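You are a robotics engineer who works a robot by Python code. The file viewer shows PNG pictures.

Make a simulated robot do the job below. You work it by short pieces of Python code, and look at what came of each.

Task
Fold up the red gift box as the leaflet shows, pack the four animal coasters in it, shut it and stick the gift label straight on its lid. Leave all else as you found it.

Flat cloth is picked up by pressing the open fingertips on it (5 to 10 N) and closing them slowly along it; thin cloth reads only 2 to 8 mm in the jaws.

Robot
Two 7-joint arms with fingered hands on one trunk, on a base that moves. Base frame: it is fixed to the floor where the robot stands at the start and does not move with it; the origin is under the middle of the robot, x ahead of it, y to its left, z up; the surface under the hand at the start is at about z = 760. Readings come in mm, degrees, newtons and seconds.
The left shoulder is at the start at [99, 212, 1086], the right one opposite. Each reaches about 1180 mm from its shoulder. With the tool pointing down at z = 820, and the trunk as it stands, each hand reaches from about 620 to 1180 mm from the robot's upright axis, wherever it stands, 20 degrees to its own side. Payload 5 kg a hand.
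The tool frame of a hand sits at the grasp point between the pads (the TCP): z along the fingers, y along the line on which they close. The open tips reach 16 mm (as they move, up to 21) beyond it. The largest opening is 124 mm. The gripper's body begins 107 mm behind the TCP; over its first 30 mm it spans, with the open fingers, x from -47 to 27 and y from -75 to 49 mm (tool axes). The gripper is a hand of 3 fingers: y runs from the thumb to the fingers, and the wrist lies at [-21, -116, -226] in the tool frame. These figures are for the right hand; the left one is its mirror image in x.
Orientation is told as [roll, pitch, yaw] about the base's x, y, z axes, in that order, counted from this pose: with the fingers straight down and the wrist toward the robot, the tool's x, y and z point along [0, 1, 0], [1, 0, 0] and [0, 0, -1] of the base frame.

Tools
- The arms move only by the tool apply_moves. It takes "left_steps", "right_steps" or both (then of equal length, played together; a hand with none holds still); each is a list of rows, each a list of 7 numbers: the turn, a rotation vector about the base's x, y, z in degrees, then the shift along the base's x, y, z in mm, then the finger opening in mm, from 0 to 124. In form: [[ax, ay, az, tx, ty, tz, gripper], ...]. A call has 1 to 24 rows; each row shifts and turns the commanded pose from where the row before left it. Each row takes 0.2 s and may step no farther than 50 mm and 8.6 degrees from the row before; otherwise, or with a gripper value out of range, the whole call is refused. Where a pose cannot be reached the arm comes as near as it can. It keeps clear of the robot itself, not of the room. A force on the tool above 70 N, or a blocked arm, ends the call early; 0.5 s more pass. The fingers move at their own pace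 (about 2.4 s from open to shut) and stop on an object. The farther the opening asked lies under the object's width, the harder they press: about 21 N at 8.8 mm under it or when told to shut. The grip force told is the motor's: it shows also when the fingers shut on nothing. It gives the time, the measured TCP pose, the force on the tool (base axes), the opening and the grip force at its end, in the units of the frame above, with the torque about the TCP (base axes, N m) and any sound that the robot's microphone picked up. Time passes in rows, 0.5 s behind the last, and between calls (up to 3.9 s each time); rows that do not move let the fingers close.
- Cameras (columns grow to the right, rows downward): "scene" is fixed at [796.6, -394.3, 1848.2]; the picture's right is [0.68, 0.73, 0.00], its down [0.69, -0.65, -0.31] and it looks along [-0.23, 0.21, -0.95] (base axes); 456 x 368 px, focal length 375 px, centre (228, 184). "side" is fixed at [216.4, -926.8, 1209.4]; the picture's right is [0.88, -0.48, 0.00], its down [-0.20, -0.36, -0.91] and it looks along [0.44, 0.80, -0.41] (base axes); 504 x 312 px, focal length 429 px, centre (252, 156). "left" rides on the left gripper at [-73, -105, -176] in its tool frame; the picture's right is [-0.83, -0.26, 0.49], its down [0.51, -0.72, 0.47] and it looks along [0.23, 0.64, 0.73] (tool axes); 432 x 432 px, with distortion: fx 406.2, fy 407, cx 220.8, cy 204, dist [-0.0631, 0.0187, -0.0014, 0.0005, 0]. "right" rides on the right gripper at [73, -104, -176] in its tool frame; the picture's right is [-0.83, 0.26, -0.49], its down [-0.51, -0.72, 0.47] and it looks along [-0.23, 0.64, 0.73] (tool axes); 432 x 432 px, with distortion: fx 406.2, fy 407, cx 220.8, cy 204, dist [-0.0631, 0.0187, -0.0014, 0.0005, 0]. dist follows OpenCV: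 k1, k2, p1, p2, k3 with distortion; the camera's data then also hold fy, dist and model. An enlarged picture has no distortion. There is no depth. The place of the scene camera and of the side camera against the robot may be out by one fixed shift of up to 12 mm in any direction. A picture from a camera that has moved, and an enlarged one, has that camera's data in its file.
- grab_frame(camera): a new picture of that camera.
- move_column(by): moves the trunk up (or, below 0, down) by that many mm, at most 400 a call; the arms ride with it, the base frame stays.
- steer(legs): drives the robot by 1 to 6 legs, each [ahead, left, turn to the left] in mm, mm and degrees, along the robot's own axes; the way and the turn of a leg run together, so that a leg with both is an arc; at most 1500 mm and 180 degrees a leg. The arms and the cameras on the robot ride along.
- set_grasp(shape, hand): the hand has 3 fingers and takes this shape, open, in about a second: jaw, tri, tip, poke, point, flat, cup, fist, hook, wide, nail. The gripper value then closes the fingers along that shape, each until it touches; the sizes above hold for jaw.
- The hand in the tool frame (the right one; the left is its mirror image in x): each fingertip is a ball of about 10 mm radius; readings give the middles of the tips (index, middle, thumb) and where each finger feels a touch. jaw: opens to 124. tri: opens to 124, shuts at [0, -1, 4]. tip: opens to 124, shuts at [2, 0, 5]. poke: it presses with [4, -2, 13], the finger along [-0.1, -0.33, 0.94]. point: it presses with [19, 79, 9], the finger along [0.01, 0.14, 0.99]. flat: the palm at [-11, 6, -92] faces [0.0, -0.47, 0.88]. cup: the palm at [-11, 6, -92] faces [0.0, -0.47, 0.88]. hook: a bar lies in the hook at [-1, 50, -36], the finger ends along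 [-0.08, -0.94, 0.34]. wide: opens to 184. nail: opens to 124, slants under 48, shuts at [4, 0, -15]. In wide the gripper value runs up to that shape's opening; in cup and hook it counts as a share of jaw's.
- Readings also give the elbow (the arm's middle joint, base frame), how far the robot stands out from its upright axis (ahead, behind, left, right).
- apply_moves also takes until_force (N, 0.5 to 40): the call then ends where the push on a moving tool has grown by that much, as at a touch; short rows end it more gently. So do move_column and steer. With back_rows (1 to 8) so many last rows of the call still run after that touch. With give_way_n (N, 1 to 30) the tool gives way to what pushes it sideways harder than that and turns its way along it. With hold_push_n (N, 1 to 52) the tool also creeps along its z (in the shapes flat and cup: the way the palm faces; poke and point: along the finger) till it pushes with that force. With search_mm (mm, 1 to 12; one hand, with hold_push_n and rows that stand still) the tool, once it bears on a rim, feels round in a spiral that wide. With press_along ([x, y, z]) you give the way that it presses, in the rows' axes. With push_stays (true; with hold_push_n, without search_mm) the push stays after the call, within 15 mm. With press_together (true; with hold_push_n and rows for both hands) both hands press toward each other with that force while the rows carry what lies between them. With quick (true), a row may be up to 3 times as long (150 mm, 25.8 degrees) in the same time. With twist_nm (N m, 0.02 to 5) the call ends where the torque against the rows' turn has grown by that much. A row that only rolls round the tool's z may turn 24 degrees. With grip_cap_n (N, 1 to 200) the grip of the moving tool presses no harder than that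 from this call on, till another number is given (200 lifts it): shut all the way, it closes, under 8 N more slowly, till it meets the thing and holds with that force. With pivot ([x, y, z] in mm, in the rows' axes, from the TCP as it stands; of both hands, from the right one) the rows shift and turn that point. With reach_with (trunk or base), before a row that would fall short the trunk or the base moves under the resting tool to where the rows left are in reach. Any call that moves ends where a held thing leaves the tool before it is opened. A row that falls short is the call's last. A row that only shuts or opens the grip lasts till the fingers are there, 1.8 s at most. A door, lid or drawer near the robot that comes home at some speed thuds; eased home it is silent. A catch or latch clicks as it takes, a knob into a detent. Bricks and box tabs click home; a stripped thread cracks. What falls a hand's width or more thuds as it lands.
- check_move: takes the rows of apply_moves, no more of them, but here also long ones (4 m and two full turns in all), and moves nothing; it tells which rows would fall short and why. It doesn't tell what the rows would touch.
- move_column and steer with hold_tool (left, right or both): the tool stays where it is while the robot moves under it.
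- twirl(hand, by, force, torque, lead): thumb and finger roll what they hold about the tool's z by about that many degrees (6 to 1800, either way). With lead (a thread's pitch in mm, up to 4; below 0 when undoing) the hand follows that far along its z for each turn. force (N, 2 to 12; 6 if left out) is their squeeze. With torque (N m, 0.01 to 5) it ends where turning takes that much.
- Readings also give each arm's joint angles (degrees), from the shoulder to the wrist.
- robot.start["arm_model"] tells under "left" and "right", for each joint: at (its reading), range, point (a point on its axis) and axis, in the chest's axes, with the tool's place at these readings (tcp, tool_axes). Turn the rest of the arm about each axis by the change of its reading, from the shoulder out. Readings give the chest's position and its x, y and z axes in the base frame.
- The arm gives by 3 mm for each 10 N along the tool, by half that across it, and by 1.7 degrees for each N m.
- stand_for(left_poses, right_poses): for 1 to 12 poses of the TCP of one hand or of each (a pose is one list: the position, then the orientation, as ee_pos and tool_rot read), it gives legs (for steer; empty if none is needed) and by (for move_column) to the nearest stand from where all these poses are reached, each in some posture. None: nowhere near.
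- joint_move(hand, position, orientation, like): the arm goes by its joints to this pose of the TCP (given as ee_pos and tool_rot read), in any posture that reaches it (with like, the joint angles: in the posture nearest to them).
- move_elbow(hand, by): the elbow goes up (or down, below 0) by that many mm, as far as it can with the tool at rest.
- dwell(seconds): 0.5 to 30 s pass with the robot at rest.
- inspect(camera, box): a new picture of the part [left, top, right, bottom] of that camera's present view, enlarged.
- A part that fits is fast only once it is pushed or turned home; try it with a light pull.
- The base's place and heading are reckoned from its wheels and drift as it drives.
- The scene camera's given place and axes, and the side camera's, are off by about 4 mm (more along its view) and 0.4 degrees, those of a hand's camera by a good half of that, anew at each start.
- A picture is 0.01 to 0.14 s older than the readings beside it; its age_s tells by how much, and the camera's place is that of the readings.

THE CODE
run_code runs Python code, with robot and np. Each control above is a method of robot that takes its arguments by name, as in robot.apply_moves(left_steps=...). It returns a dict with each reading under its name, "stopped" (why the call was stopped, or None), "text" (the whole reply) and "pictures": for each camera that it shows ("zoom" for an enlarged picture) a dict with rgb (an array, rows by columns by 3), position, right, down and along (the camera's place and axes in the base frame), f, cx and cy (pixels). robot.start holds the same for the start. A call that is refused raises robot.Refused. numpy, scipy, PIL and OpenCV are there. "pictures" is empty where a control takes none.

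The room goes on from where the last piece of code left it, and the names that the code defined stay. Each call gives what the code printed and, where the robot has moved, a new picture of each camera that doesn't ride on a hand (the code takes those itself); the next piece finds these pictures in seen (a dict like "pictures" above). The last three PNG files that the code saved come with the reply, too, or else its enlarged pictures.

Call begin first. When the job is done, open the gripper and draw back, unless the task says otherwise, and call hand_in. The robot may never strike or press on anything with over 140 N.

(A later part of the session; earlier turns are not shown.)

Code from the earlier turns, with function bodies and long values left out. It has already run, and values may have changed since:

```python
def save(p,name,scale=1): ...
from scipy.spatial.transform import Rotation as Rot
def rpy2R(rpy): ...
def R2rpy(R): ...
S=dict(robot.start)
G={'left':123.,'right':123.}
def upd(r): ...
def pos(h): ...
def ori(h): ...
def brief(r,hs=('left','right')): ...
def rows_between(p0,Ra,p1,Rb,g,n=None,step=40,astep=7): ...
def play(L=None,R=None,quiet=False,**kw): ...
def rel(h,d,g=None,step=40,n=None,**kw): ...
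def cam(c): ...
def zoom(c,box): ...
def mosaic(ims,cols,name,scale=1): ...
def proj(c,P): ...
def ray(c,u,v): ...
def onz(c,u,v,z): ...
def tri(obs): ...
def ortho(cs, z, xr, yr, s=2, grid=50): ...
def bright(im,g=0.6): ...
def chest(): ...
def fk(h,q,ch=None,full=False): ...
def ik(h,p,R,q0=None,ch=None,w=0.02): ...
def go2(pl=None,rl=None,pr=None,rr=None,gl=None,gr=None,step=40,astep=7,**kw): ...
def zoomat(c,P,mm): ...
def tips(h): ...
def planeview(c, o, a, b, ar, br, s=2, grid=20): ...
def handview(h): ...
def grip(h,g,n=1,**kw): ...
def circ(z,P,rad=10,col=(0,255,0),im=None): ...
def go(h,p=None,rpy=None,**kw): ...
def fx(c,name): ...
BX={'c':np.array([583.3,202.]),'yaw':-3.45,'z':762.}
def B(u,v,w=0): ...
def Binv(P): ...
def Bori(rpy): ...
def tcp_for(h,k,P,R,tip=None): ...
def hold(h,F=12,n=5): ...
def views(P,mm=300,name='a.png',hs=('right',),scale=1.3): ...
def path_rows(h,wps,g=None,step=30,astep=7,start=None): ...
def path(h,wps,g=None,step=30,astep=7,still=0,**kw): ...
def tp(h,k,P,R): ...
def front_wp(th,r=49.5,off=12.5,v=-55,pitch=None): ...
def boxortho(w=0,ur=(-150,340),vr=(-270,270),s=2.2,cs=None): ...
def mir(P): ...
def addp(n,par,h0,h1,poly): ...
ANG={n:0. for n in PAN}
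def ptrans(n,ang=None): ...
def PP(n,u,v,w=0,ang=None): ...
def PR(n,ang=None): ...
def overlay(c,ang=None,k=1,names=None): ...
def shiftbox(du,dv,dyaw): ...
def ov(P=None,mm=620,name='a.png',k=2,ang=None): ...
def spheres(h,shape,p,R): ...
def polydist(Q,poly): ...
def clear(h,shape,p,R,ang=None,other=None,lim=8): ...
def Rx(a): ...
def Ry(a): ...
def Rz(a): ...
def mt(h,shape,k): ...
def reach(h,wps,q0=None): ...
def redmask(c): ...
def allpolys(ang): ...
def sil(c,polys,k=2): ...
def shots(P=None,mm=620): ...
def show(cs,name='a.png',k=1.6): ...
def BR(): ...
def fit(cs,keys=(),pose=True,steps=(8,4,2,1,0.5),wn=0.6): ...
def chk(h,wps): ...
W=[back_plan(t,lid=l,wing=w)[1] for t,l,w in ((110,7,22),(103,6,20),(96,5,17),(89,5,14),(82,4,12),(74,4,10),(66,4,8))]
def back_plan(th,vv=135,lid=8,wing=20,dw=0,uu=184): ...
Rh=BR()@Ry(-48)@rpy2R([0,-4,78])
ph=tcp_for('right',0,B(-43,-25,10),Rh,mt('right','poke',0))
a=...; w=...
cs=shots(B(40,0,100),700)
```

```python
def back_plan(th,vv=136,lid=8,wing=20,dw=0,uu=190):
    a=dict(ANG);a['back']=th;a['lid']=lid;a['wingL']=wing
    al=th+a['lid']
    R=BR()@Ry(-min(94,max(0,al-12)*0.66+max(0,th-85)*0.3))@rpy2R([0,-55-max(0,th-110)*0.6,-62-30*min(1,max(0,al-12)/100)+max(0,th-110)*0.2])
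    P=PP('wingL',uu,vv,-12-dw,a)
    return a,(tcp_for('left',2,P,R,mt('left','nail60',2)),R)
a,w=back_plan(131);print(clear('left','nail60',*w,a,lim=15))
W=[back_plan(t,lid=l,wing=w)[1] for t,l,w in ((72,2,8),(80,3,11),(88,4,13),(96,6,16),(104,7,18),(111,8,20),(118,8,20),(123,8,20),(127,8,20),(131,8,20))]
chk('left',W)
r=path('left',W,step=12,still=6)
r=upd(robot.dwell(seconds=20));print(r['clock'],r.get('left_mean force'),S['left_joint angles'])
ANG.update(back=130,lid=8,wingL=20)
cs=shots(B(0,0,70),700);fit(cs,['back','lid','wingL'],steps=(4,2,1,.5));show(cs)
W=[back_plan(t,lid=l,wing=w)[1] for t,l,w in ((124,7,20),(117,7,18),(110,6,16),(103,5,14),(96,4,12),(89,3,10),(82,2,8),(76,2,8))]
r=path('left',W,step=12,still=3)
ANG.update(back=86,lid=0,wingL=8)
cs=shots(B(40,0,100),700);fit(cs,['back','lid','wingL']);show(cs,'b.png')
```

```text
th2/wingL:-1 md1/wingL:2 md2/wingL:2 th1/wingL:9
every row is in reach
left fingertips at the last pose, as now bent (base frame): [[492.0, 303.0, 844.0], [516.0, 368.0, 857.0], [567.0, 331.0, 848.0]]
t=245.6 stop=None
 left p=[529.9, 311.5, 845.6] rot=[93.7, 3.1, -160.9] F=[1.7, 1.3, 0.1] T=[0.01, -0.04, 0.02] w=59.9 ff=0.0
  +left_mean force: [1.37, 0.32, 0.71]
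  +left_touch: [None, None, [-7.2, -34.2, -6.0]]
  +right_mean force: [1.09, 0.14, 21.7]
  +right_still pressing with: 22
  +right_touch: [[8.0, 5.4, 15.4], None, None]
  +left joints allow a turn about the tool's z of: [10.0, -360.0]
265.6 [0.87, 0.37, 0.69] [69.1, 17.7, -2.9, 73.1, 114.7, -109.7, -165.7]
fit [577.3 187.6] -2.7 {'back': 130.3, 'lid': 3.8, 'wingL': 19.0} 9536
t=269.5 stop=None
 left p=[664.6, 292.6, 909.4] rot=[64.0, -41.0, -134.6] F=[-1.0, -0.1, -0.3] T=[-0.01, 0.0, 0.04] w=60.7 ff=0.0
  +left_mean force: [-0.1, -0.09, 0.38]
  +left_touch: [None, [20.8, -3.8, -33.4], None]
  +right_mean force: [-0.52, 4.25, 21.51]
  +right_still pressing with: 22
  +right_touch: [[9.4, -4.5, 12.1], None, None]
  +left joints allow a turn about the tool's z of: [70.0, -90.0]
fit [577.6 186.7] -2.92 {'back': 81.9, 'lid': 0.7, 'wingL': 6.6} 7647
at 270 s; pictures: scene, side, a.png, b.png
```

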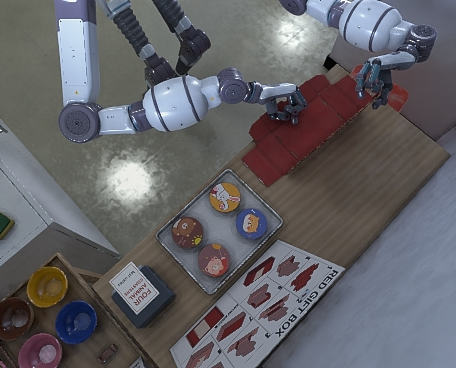

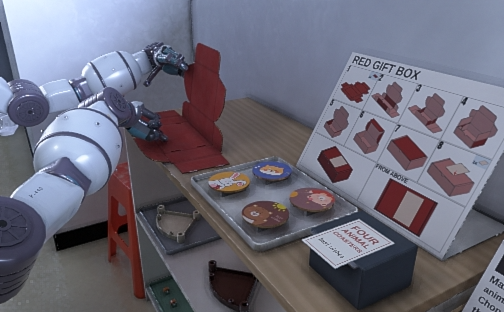

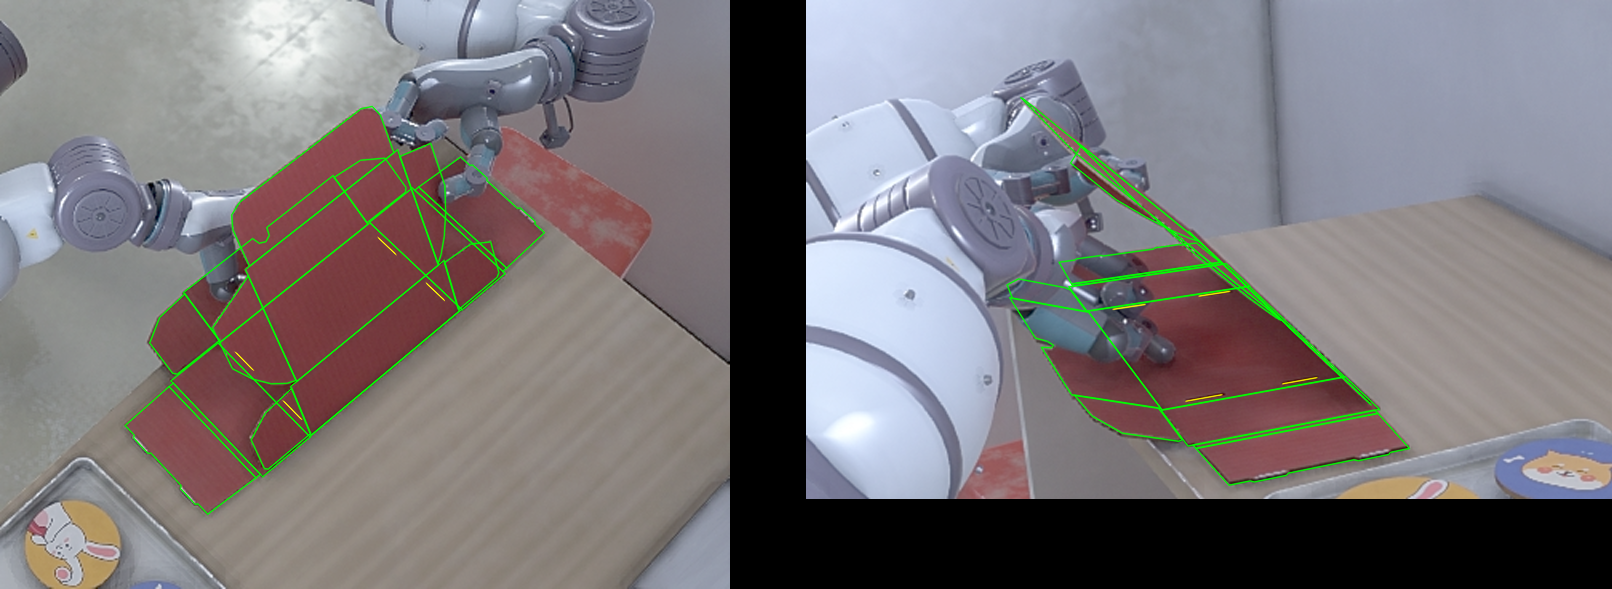

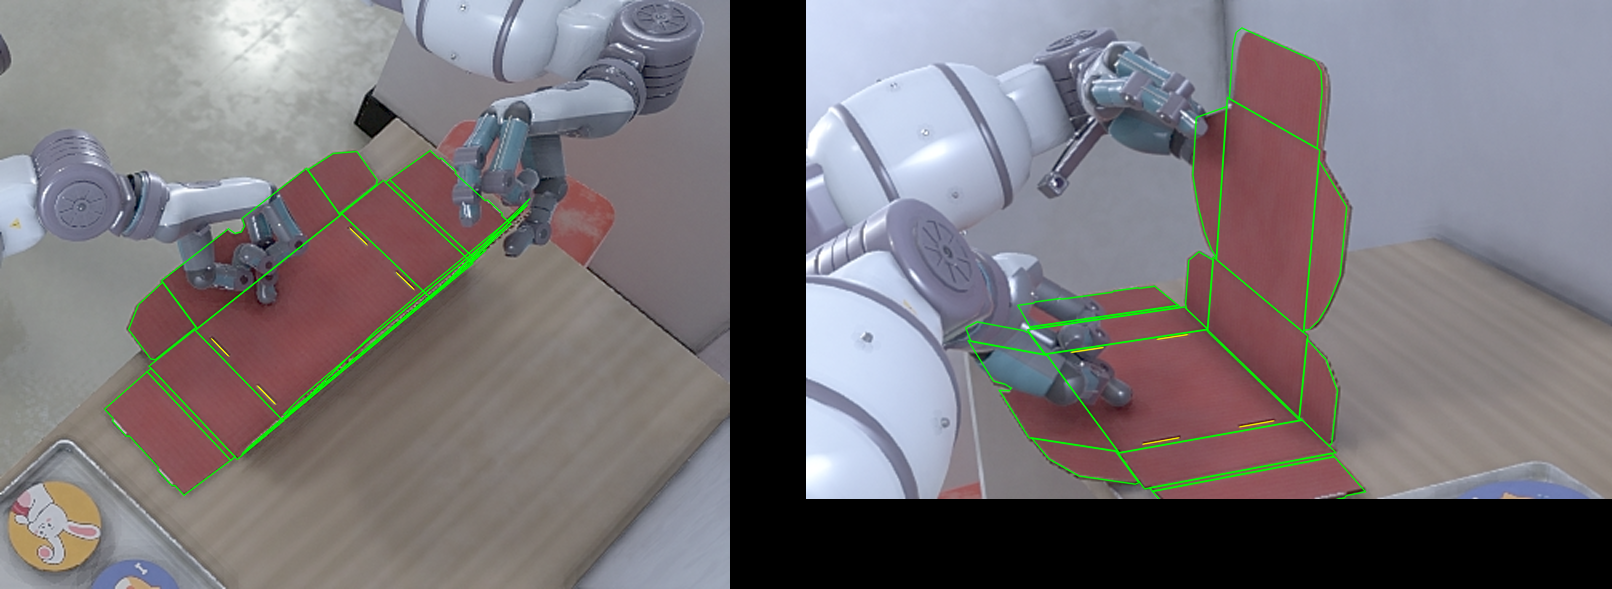

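```python
w=back_plan(82,lid=2,wing=8)[1]
r=path('left',[w,(w[0]+BR()@[-8,45,0],w[1]),(w[0]+BR()@[-30,90,10],w[1])],step=15,still=2)
ANG.update(back=86,lid=0,wingL=8)
cs=shots(B(40,0,100),700);fit(cs,['back','lid','wingL','outR','inR','wingR','tuck']);show(cs,'a.png')
```

```text
t=271.9 stop=None
 left p=[625.8, 384.0, 916.9] rot=[66.7, -37.0, -137.3] F=[-0.1, 0.8, -0.1] T=[-0.02, -0.01, 0.03] w=60.7 ff=0.1
  +left_mean force: [-0.12, -0.03, 0.12]
  +right_mean force: [-0.42, 4.05, 21.62]
  +right_still pressing with: 22
  +right_touch: [[9.6, -5.4, 10.6], None, None]
  +left joints allow a turn about the tool's z of: [70.0, -100.0]
fit [577.6 186.7] -3.03 {'back': 86.0, 'lid': 11.1, 'wingL': 12.5, 'outR': 0.8, 'inR': 3.0, 'wingR': 3.0, 'tuck': -5.2} 9776
at 272 s; pictures: scene, side, a.png
```

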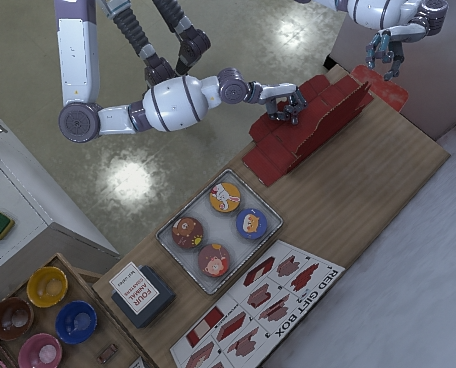

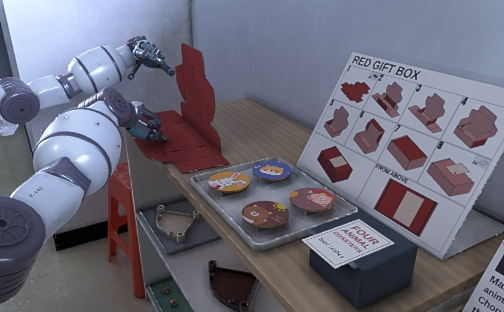

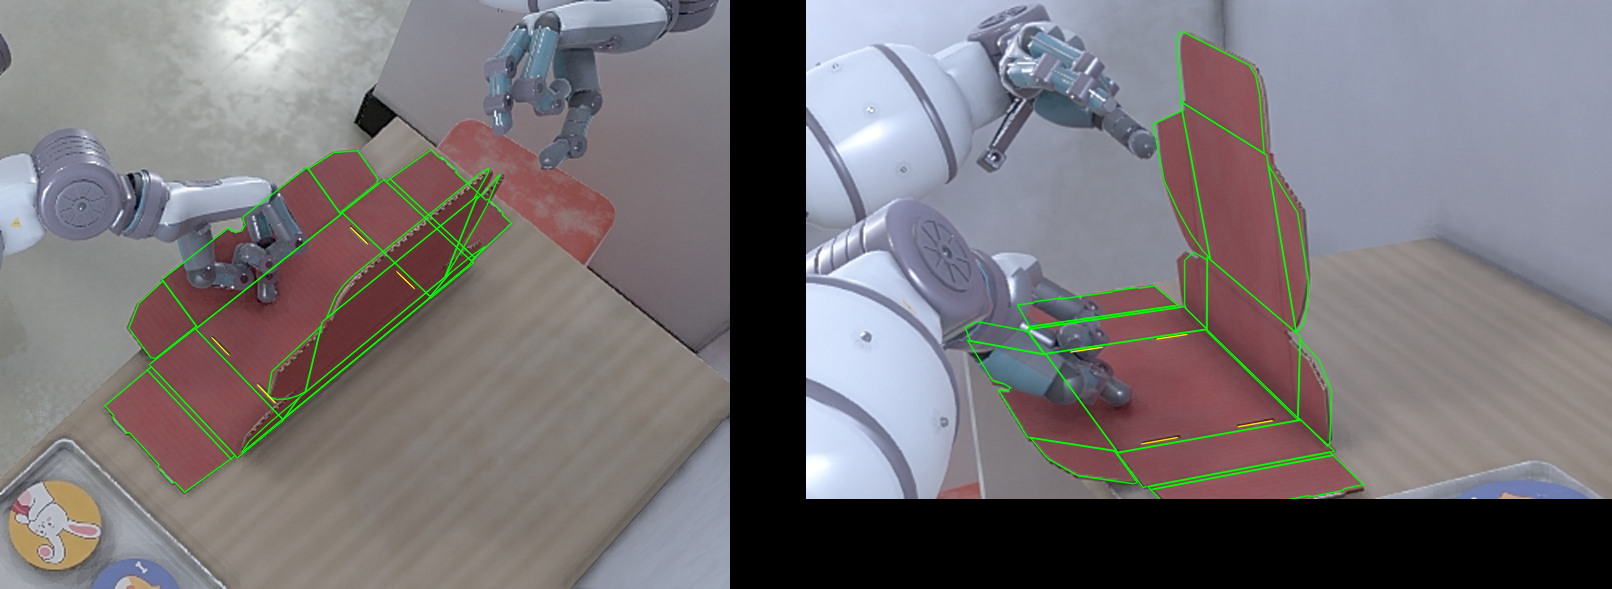

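```python
ANG.update(back=93,lid=3,wingL=11,outR=1,inR=3,wingR=0,tuck=0)
fit(cs,['back','lid'],pose=False,steps=(2,1,.5))
go('left',[520,420,930],[0,-45,-50],quiet=True)
upd(robot.set_grasp(shape='point',hand='left'));G['left']=0
Rl=Bori([0,-45,-35])
def lidpush(th,lid,off=11):
    a=dict(ANG);a['back']=th;a['lid']=lid
    return a,(tcp_for('left',0,PP('lid',235,55,off,a),Rl,mt('left','point',0)),Rl)
for th,l,o in ((93,3,40),(93,3,11),(70,-15,11)):
    a,w=lidpush(th,l,o);print(clear('left','point',*w,a,('right','poke',pos('right'),ori('right')),lim=15))
print(reach('left',[lidpush(93,3,40)[1],lidpush(70,-15)[1]]))
path('left',[lidpush(93,3,40)[1]])
r=path('left',[lidpush(93,3,11)[1],lidpush(85,-3)[1],lidpush(78,-9)[1],lidpush(70,-15)[1]],step=12,still=8)
a0=dict(ANG);ANG.update(back=70,lid=-15)
cs=shots(B(60,0,100),700);fit(cs,['back','lid']);show(cs,'a.png')
ANG.update(a0)
r=path('left',[lidpush(78,-9)[1],lidpush(85,-3)[1],lidpush(93,3,25)[1]],step=15,still=3)
ANG.update(back=88,lid=-2)
cs=shots(B(40,0,100),700);fit(cs,['back','lid']);show(cs,'b.png')
```

```text
fit [577.6 186.7] -3.03 {'back': 93.0, 'lid': 0.5} 9435

ix2/lid:2 ix1/lid:14 ix2/tuck:15
ix2/lid:2 md0/wingL:12 md1/wingL:13
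(['e0 m30 el[32, 665, 774]', 'e0 m51 el[124, 626, 808]'], array([ 72.43927435,  32.20680097, -30.26917964,  92.26842044,
        65.85173921, -29.74834114, -19.0419129 ]))
t=277.4 stop=None
 left p=[558.8, 288.2, 870.5] rot=[0.1, -45.0, -37.7] F=[-0.4, 0.9, -0.1] T=[0.02, 0.0, 0.03] w=0.1 ff=0.1
  +right_still pressing with: 22
  +right_touch: [[9.1, -5.0, 12.1], None, None]
  +left joints allow a turn about the tool's z of: [200.0, -140.0]
t=281.4 stop=None
 left p=[688.1, 286.8, 858.5] rot=[-0.4, -45.1, -37.8] F=[-0.4, 1.1, 0.3] T=[-0.08, -0.01, 0.02] w=0.1 ff=0.1
  +left_mean force: [0.12, 0.06, 0.31]
  +right_mean force: [-0.48, 3.96, 21.49]
  +right_still pressing with: 22
  +right_touch: [[8.7, -5.1, 11.2], None, None]
  +left joints allow a turn about the tool's z of: [170.0, -170.0]
fit [579.7 183.3] -3.18 {'back': 69.8, 'lid': -11.7} 9181
t=284.1 stop=None
 left p=[573.9, 285.5, 870.1] rot=[-0.2, -44.9, -37.9] F=[0.4, 0.9, 0.1] T=[0.03, 0.01, 0.02] w=0.1 ff=0.1
  +left_mean force: [0.2, -0.24, 0.06]
  +right_mean force: [-0.4, 3.52, 21.65]
  +right_still pressing with: 22
  +right_touch: [[8.9, -4.9, 12.1], None, None]
  +left joints allow a turn about the tool's z of: [200.0, -140.0]
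fit [578.7 186.8] -3.38 {'back': 74.9, 'lid': -2.5} 9913
at 284 s; pictures: scene, side, a.png, b.png
```

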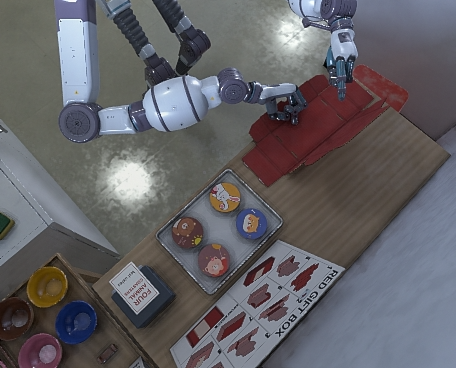

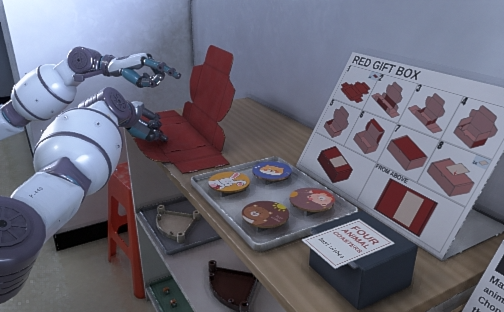

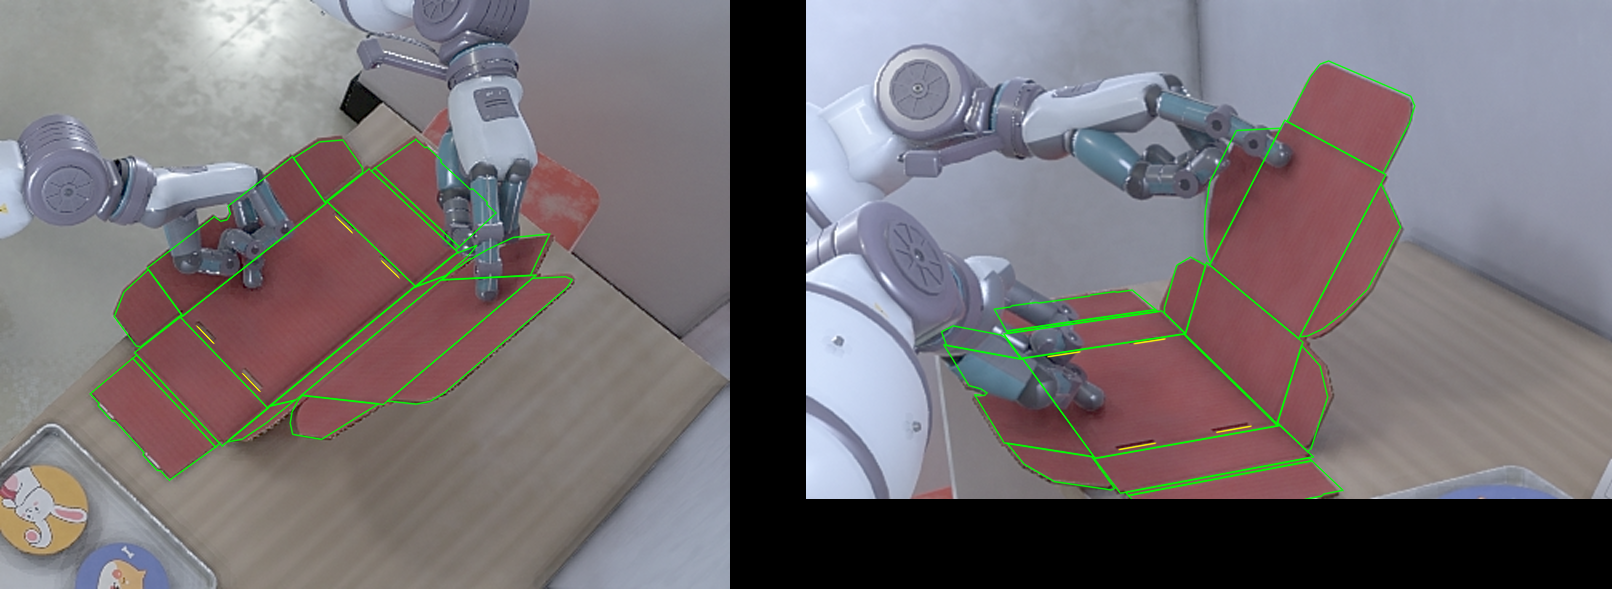

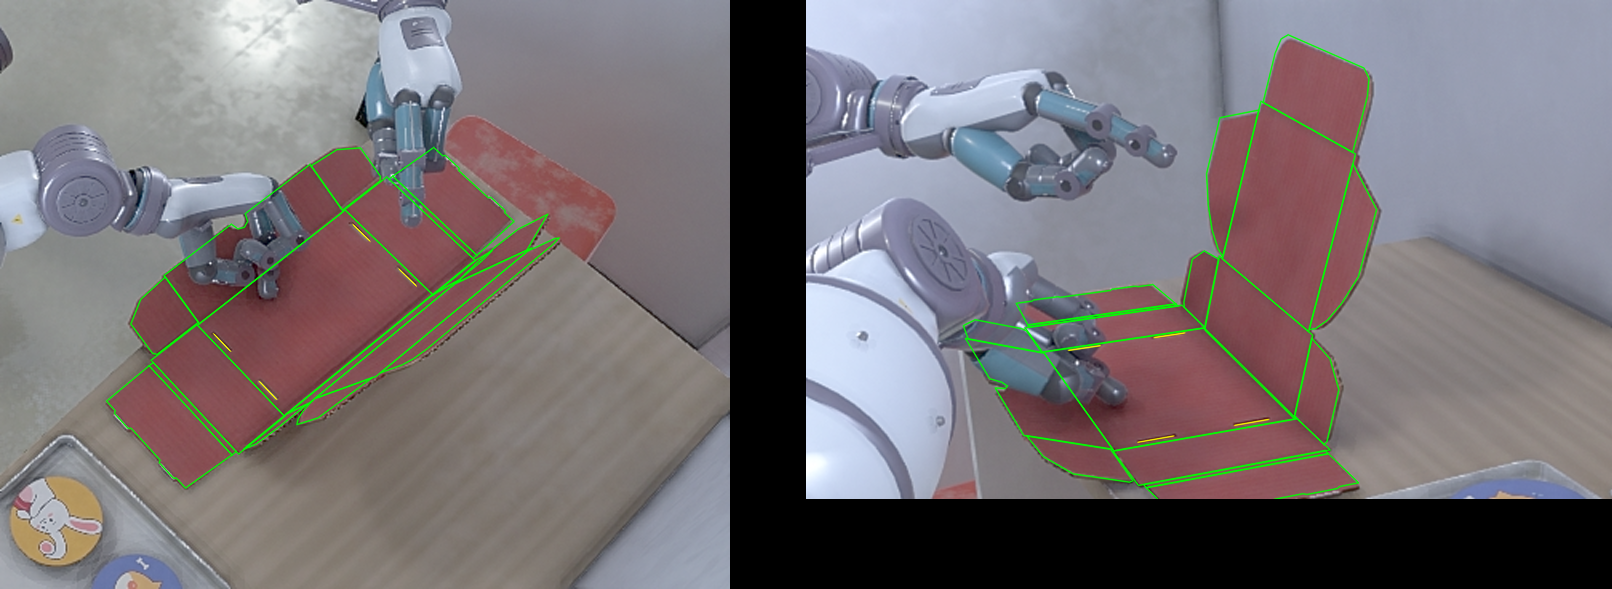

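```python
BX['c']=np.array([577.6,186.7]);BX['yaw']=-3.0;ANG.update(back=74,lid=-1.5,wingL=11)
go('left',[520,420,930],[0,-45,-50],quiet=True)
upd(robot.set_grasp(shape='nail',hand='left'));G['left']=60;grip('left',60,3,quiet=True)
def back_plan(th,vv=136,lid=8,wing=20,dw=0,uu=190):
    a=dict(ANG);a['back']=th;a['lid']=lid;a['wingL']=wing
    al=th+a['lid']
    R=BR()@Ry(-min(94,max(0,al-12)*0.72+max(0,th-85)*0.25))@rpy2R([0,-58-max(0,th-110)*0.5,-62-30*min(1,max(0,al-12)/100)+max(0,th-110)*0.2])
    P=PP('wingL',uu,vv,-12-dw,a)
    return a,(tcp_for('left',2,P,R,mt('left','nail60',2)),R)
a,w=back_plan(74,lid=-1.5,wing=11,dw=8)
w1=(w[0]+BR()@[-10,100,10],w[1]);w2=(w[0]+BR()@[0,50,0],w[1])
for x in (w1,w2,w): print(clear('left','nail60',*x,lim=15))
path('left',[w1]);path('left',[w2,w],step=15)
W=[back_plan(t,lid=l,wing=w)[1] for t,l,w in ((80,1,13),(88,3,15),(96,5,17),(104,6,19),(111,7,20),(117,7,20),(122,7,20),(126,7,20))]
chk('left',W)
r=path('left',W,step=12,still=8)
ANG.update(back=126,lid=7,wingL=20)
cs=shots(B(0,0,70),700);fit(cs,['back','lid','wingL'],steps=(4,2,1,.5));show(cs)
W=[back_plan(t,lid=l,wing=w)[1] for t,l,w in ((120,6,19),(113,5,18),(106,4,16),(99,3,14),(93,2,12),(88,1,11))]
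w=W[-1];W+=[(w[0]+BR()@[0,20,0],w[1]),(w[0]+BR()@[-2,50,0],w[1]),(w[0]+BR()@[-30,100,10],w[1])]
r=path('left',W,step=12,still=3)
ANG.update(back=89,lid=1,wingL=10)
cs=shots(B(40,0,100),700);fit(cs,['back','lid','wingL'],steps=(4,2,1,.5));show(cs,'b.png')
```

```text
th2/wingL:7 md1/wingL:9 md2/wingL:9 th1/wingL:11
t=290.5 stop=None
 left p=[674.5, 395.1, 912.5] rot=[67.7, -42.5, -138.1] F=[0.2, -0.6, 0.3] T=[-0.02, 0.03, 0.0] w=60.0 ff=0.1
  +right_still pressing with: 22
  +right_touch: [[10.9, -5.8, 12.3], None, None]
  +left joints allow a turn about the tool's z of: [60.0, -100.0]
t=293.3 stop=None
 left p=[678.8, 293.9, 902.5] rot=[66.9, -42.9, -137.4] F=[-0.1, 0.0, -0.3] T=[0.0, 0.03, -0.01] w=60.0 ff=0.0
  +right_still pressing with: 22
  +right_touch: [[7.8, 3.1, 12.6], None, None]
  +left joints allow a turn about the tool's z of: [60.0, -90.0]
every row is in reach
left fingertips at the last pose, as now bent (base frame): [[496.0, 293.0, 850.0], [518.0, 358.0, 864.0], [571.0, 323.0, 855.0]]
t=299.0 stop=None
 left p=[537.0, 302.6, 853.3] rot=[92.6, 3.6, -159.1] F=[1.0, 0.6, 0.4] T=[0.04, 0.0, 0.0] w=59.9 ff=0.0
  +left_mean force: [1.24, 0.44, 0.71]
  +left_touch: [None, None, [-7.3, -33.3, -6.4]]
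  +right_mean force: [-3.43, -4.3, 22.74]
  +right_still pressing with: 22
  +right_touch: [[7.9, 5.9, 15.4], None, None]
  +left joints allow a turn about the tool's z of: [10.0, -360.0]
fit [580.3 191.6] -2.94 {'back': 127.9, 'lid': 6.2, 'wingL': 18.8} 9660
t=305.0 stop=None
 left p=[606.2, 401.7, 915.6] rot=[74.0, -30.6, -144.7] F=[0.9, -0.1, 0.2] T=[0.02, 0.02, 0.04] w=59.9 ff=0.0
  +left_mean force: [-0.38, 0.4, 0.13]
  +right_mean force: [-2.0, -4.68, 21.42]
  +right_still pressing with: 22
  +right_touch: [[8.1, 5.7, 13.8], None, None]
  +left joints allow a turn about the tool's z of: [50.0, -110.0]
fit [580.8 192. ] -3.14 {'back': 93.3, 'lid': 1.4, 'wingL': 9.1} 9299
at 305 s; pictures: scene, side, a.png, b.png
```

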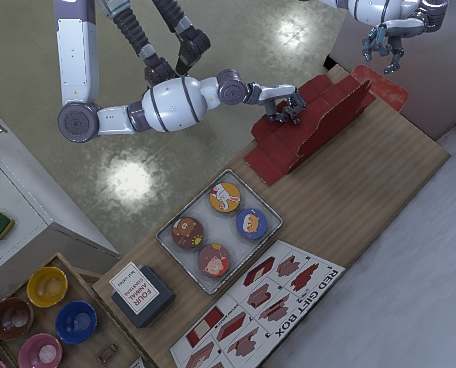

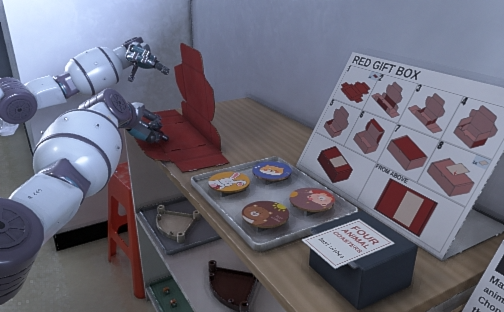

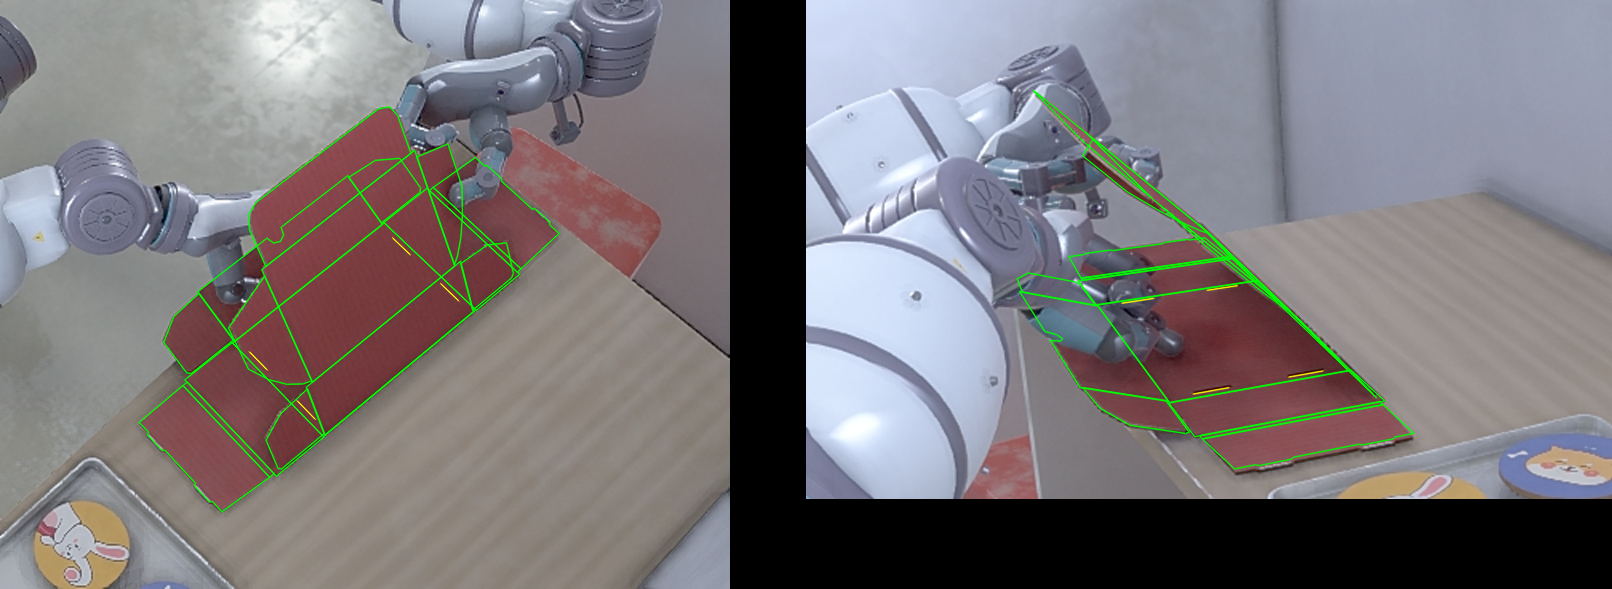

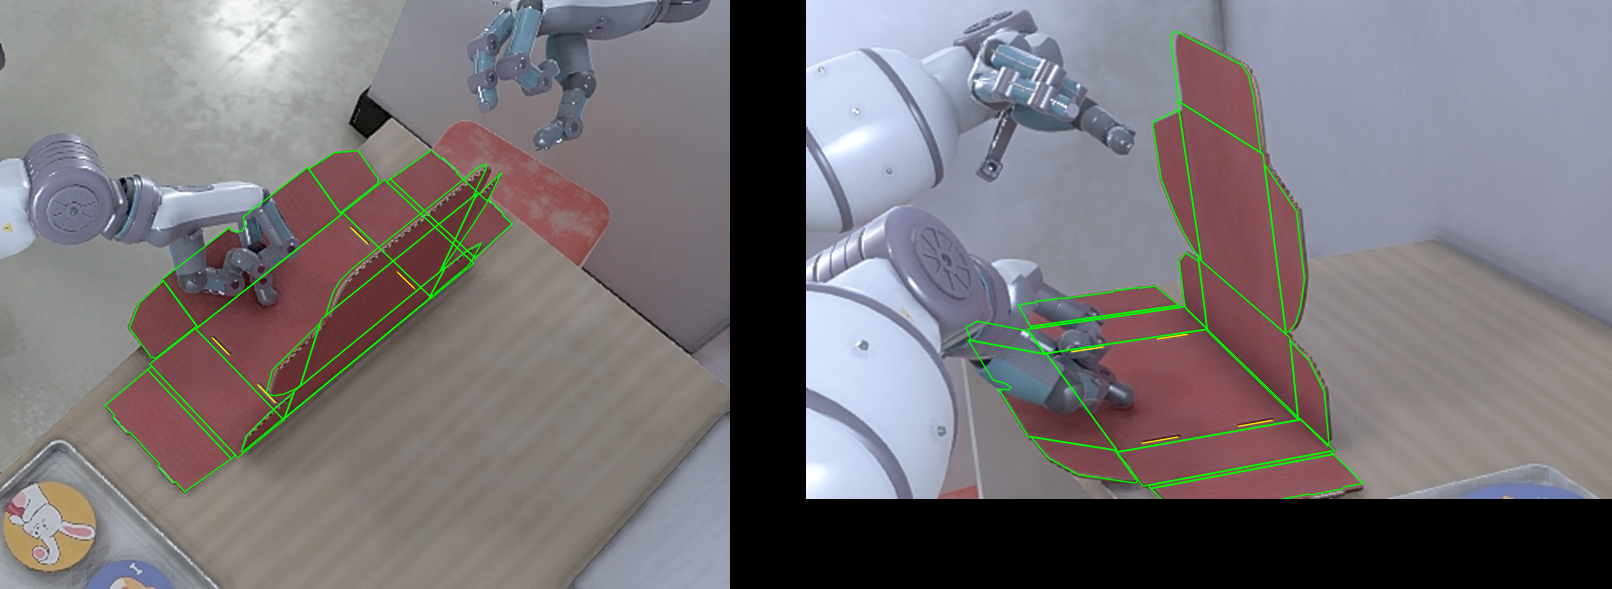

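```python
go('left',[520,420,930],[0,-45,-50],quiet=True)
upd(robot.set_grasp(shape='point',hand='left'));G['left']=0
Rl=Bori([0,-45,-35])
path('left',[lidpush(93,1.4,40)[1]],quiet=True)
r=path('left',[lidpush(93,1.4,11)[1],lidpush(89,-1)[1],lidpush(84,-5)[1]],step=8,still=3,quiet=True)
r=path('left',[lidpush(89,-1)[1],lidpush(93,3,30)[1]],step=8,still=3)
ANG.update(back=88,lid=0)
cs=shots(B(40,0,100),700);fit(cs,['back','lid'],steps=(4,2,1,.5));show(cs,'b.png')
```

```text
t=316.0 stop=None
 left p=[572.2, 296.2, 871.6] rot=[0.3, -44.8, -38.0] F=[-0.8, -1.4, 0.5] T=[0.05, 0.02, -0.01] w=118.9 ff=0.1
  +left_mean force: [-0.33, -0.2, 0.22]
  +right_mean force: [0.31, -2.15, 22.11]
  +right_still pressing with: 22
  +right_touch: [[7.8, 8.7, 14.1], None, None]
  +left joints allow a turn about the tool's z of: [200.0, -140.0]
fit [583.5 195. ] -3.29 {'back': 87.4, 'lid': -4.3} 9816
at 316 s; pictures: scene, side, b.png
```

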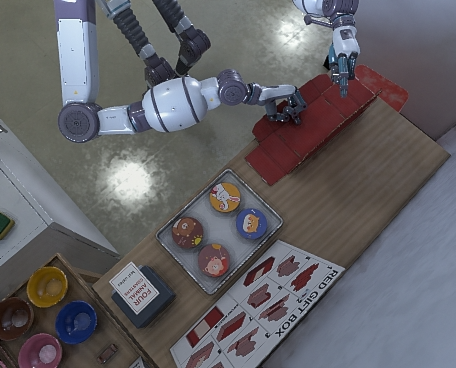

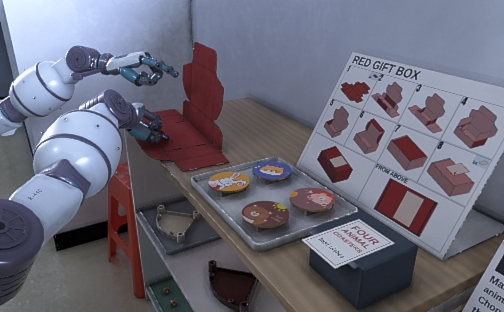

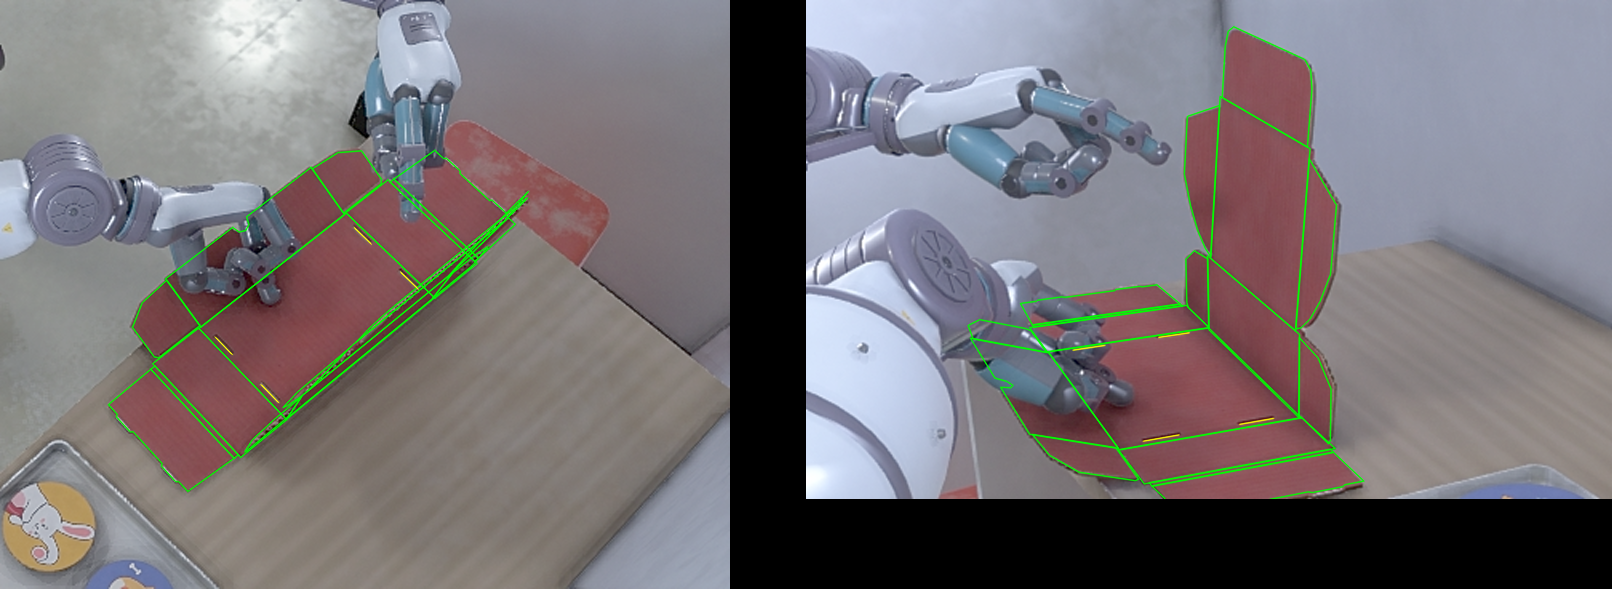

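```python
ANG.update(back=86,lid=-2.5)
rel('right',[-6,0,30],n=3,quiet=True)
go('right',[400,60,880],[0,-35,10],quiet=True)
upd(robot.set_grasp(shape='nail',hand='right'));G['right']=60;grip('right',60,3,quiet=True)
cs=shots(B(20,0,80),700);fit(cs,['back','lid','front'],steps=(4,2,1,.5));show(cs,'b.png')
def front_plan(th,r=49.5,off=12.5,v=-42):
    a=dict(ANG);a['front']=th;R=Bori([0,-42,0])
    return a,(tcp_for('right',2,PP('front',-66.5-r,v,-off,a),R,mt('right','nail60',2)),R)
for yaw,pit,u,v in [(-80,0,0,15),(-75,-10,2,15),(-80,-10,4,20)]:
    Rh=Bori([0,pit,yaw]);ph=tcp_for('left',0,B(u,v,10),Rh,mt('left','point',0))
    for th in (90,127):
        a,w=front_plan(th);print(yaw,pit,th,clear('left','point',ph,Rh,a,('right','nail60',*w),lim=15),'|',clear('right','nail60',*w,a,lim=15))
print(reach('left',[(ph,Rh)]))
```

```text
fit [582.5 194. ] -3.29 {'back': 86.0, 'lid': -1.8, 'front': 22.2} 6682
-80 0 90 ix2/base:1 ix2/table:4 | th2/front:0
-80 0 127 ix2/base:1 ix2/table:4 th1/front:7 th2/front:8 | th2/front:0 th1/front:14
-75 -10 90 ix2/base:1 ix2/table:4 | th2/front:0
-75 -10 127 th0/feL:1 ix2/base:1 th1/front:1 th1/feL:3 th0/front:3 ix2/table:4 th2/front:7 | th2/front:0 th1/front:14
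-80 -10 90 ix2/base:1 ix2/table:4 | th2/front:0
-80 -10 127 ix2/base:1 ix2/table:4 th1/front:11 th0/feL:12 th1/feL:12 th2/front:14 th0/front:15 | th2/front:0 th1/front:14
(['e0 m44 el[204, 640, 918]'], array([ 92.46413355,  35.26840839, -53.75505459,  75.89148839,
        99.38151639, -70.29096941, -57.66822   ]))
at 323 s; pictures: scene, side, b.png
```

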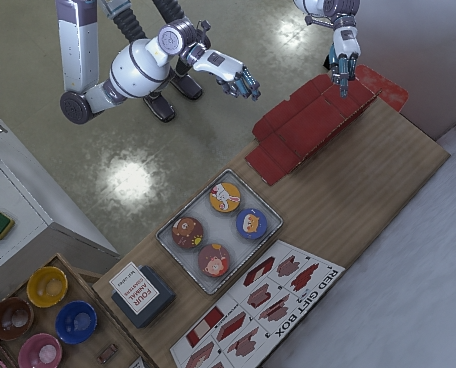

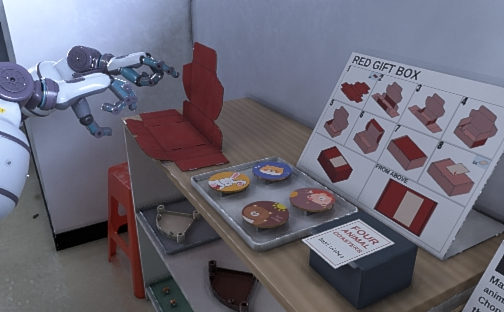

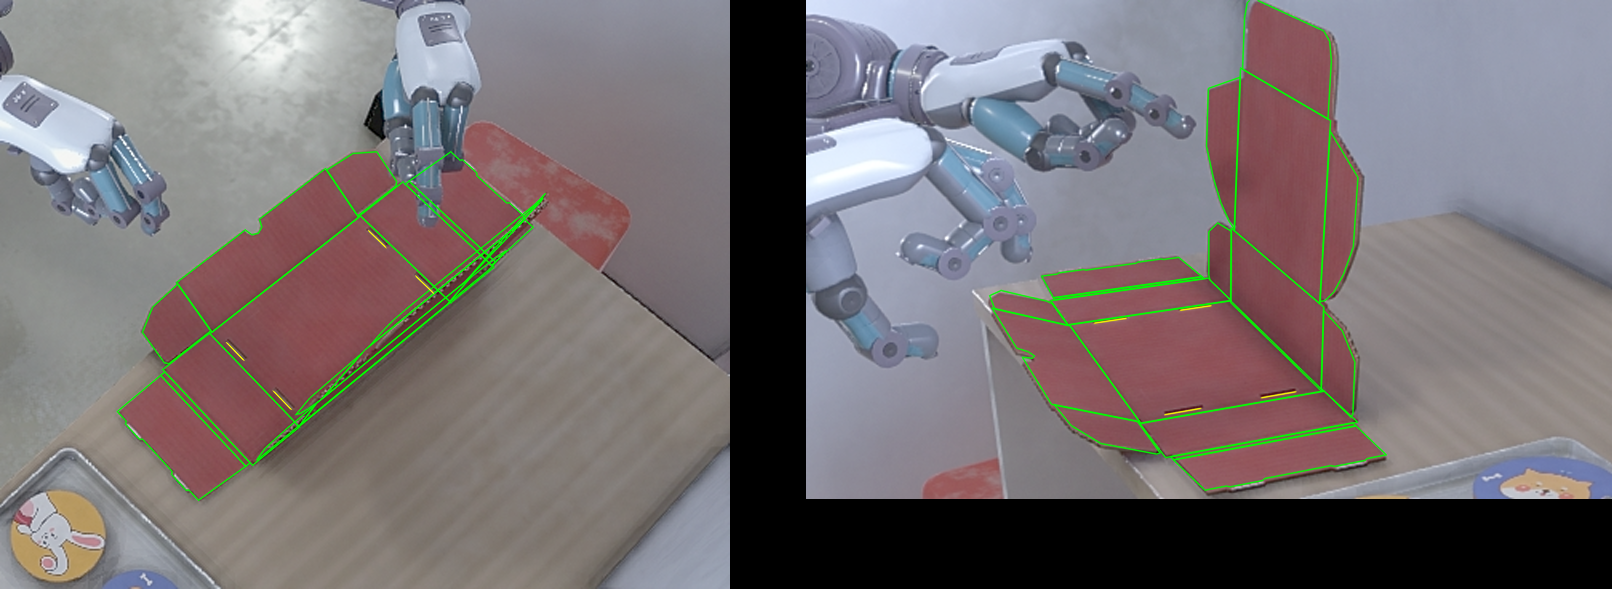

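```python
def sweep(h,shape,wps,ang=None,other=None,lim=6,n=5,start=None):
    p,R=(pos(h),ori(h)) if start is None else start
    for i,w in enumerate(wps):
        rv=Rot.from_matrix(w[1]@R.T).as_rotvec()
        for t in np.linspace(0,1,n+1)[1:]:
            s=clear(h,shape,p+(np.array(w[0])-p)*t,Rot.from_rotvec(rv*t).as_matrix()@R,ang,other,lim)
            if s: print('  seg',i,round(t,1),s)
        p,R=np.array(w[0]),w[1]
Rh=Bori([0,-8,-82]);ph=tcp_for('left',0,B(6,15,10),Rh)
W=[(ph+[-30,10,90],Rh),(ph+[0,0,16],Rh)]
sweep('left','point',W)
path('left',W,step=25)
r=rel('left',[0,0,-22],n=11,until_force=4);print(Binv(tips('left')[0]))
r=hold('left',26,8);print(Binv(tips('left')[0]),S['left_fingertips'])
a,w=front_plan(22,off=15)
W=[(w[0]+BR()@[-45,0,10],w[1]),(w[0]+BR()@[-25,0,0],w[1]),w]
sweep('right','nail60',W)
path('right',W,step=25)
cs=shots(B(0,0,60),500);fit(cs,['front'],steps=(2,1,.5));show(cs,'b.png')
```

```text
t=327.1 stop=None
 left p=[600.9, 286.7, 780.4] rot=[0.2, -7.6, -85.0] F=[-0.1, -0.3, -0.1] T=[0.04, 0.01, -0.02] w=118.9 ff=0.0
  +left joints allow a turn about the tool's z of: [120.0, -140.0]
t=329.7 stop=None
 left p=[600.5, 285.1, 759.9] rot=[0.0, -7.9, -85.2] F=[-0.5, 0.7, 2.0] T=[-0.18, 0.02, -0.04] w=0.1 ff=0.1
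  +left_touch: [[-18.5, 76.6, 7.9], None, None]
  +left joints allow a turn about the tool's z of: [120.0, -140.0]
[ 5.15652824 13.27607906  7.76379867]
t=331.8 stop=None
 left p=[601.8, 285.5, 753.1] rot=[-0.2, -11.6, -85.0] F=[-1.1, 6.0, 26.4] T=[-2.07, 0.33, -0.1] w=0.1 ff=0.1
  +left_mean force: [-0.45, 5.18, 18.16]
  +left_still pressing with: 26
  +left_touch: [[-19.1, 79.3, 5.1], None, None]
  +right_mean force: [0.01, -0.06, 0.06]
  +left joints allow a turn about the tool's z of: [120.0, -150.0]
[ 6.24657442 12.7439272   7.24898036] [[-19.2, 79.6, -1.1], [14.3, -9.3, -69.5], [-23.2, 36.7, -31.9]]
  seg 2 0.8 th2/front:5
  seg 2 1.0 th2/front:3
t=334.8 stop=None
 right p=[498.3, 153.4, 790.1] rot=[-0.1, -41.7, -3.1] F=[-0.7, 0.0, -1.1] T=[-0.02, -0.01, -0.02] w=60.2 ff=0.1
  +left_still pressing with: 26
  +left_touch: [[-19.8, 77.4, 5.9], None, None]
  +right_touch: [None, None, [1.7, -32.3, -11.4]]
  +right joints allow a turn about the tool's z of: [120.0, -310.0]
fit [582.5 194. ] -3.29 {'front': 25.2} 16610
at 335 s; pictures: scene, side, b.png
```

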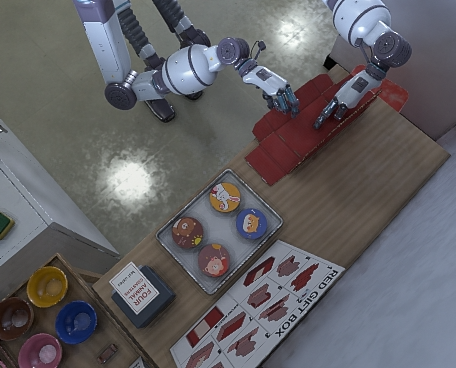

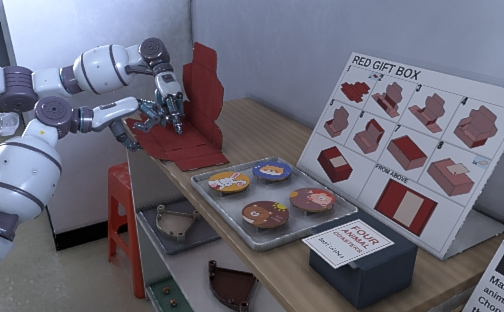

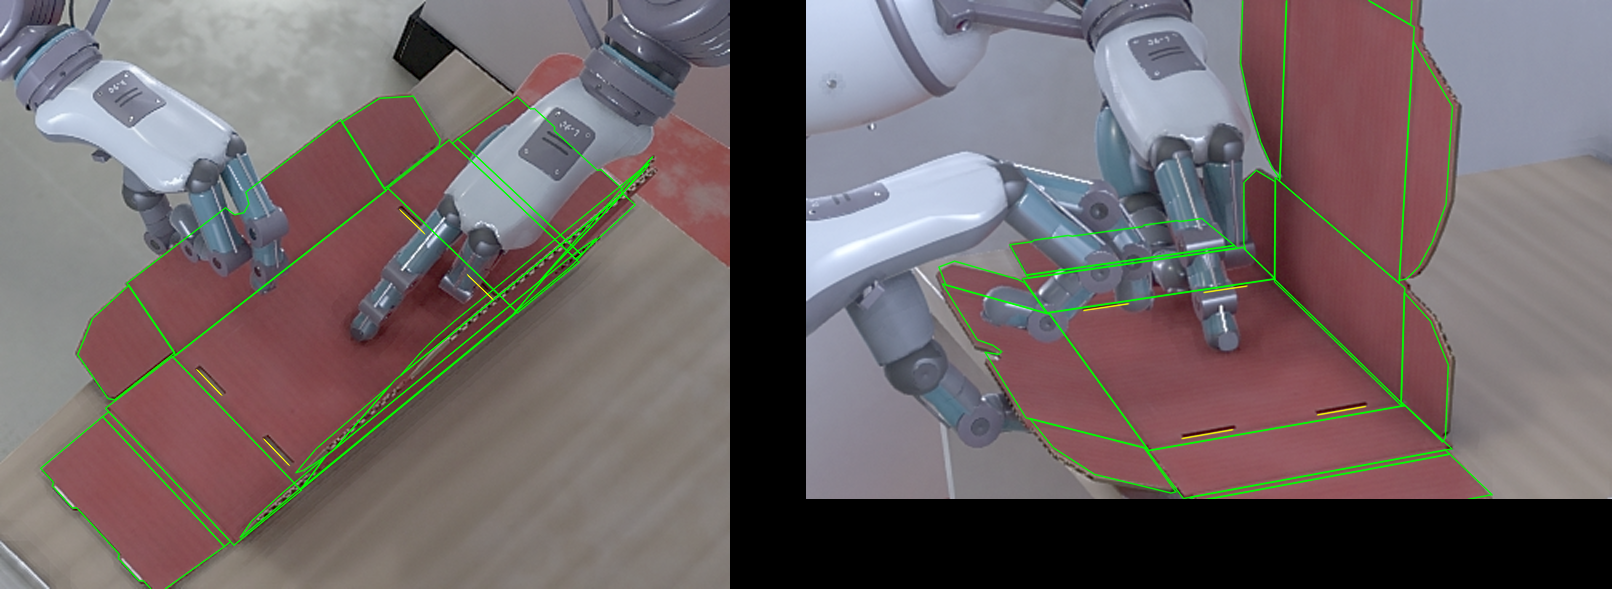

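```python
r=path('right',[front_plan(t,r=48,off=14)[1] for t in (30,40,50,60,70,80)],step=12,still=2)
r=path('right',[front_plan(t,r=48,off=14)[1] for t in (90,99,107,115)],step=12,still=4)
ANG['front']=115
cs=shots(B(0,0,60),500);fit(cs,['front'],steps=(4,2,1,.5));show(cs,'a.png')
mosaic([bright(cam('left')),bright(cam('right'))],2,'b.png',1.4)
```

```text
t=336.8 stop=None
 right p=[525.0, 156.6, 831.0] rot=[-0.1, -42.2, -3.5] F=[-2.9, 0.7, -2.7] T=[0.0, 0.0, 0.01] w=60.2 ff=0.0
  +left_mean force: [-0.44, 2.07, 26.24]
  +left_still pressing with: 26
  +left_touch: [[-18.8, 77.0, 5.9], None, None]
  +right_mean force: [-3.97, 0.39, -3.24]
  +right_touch: [None, None, [1.0, -32.0, -1.7]]
  +right joints allow a turn about the tool's z of: [110.0, -310.0]
t=338.8 stop=None
 right p=[557.3, 152.5, 837.1] rot=[0.5, -41.8, -3.4] F=[-3.7, -0.4, 0.7] T=[0.05, 0.15, -0.01] w=60.2 ff=0.0
  +left_mean force: [0.59, 0.88, 25.68]
  +left_still pressing with: 26
  +left_touch: [[-18.6, 76.3, 5.5], None, None]
  +right_mean force: [-4.35, 1.15, 0.78]
  +right_touch: [None, None, [-3.6, -39.2, 6.6]]
  +right joints allow a turn about the tool's z of: [120.0, -300.0]
fit [582.5 193.6] -3.1 {'front': 117.2} 15766
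at 339 s; pictures: scene, side, a.png, b.png
```

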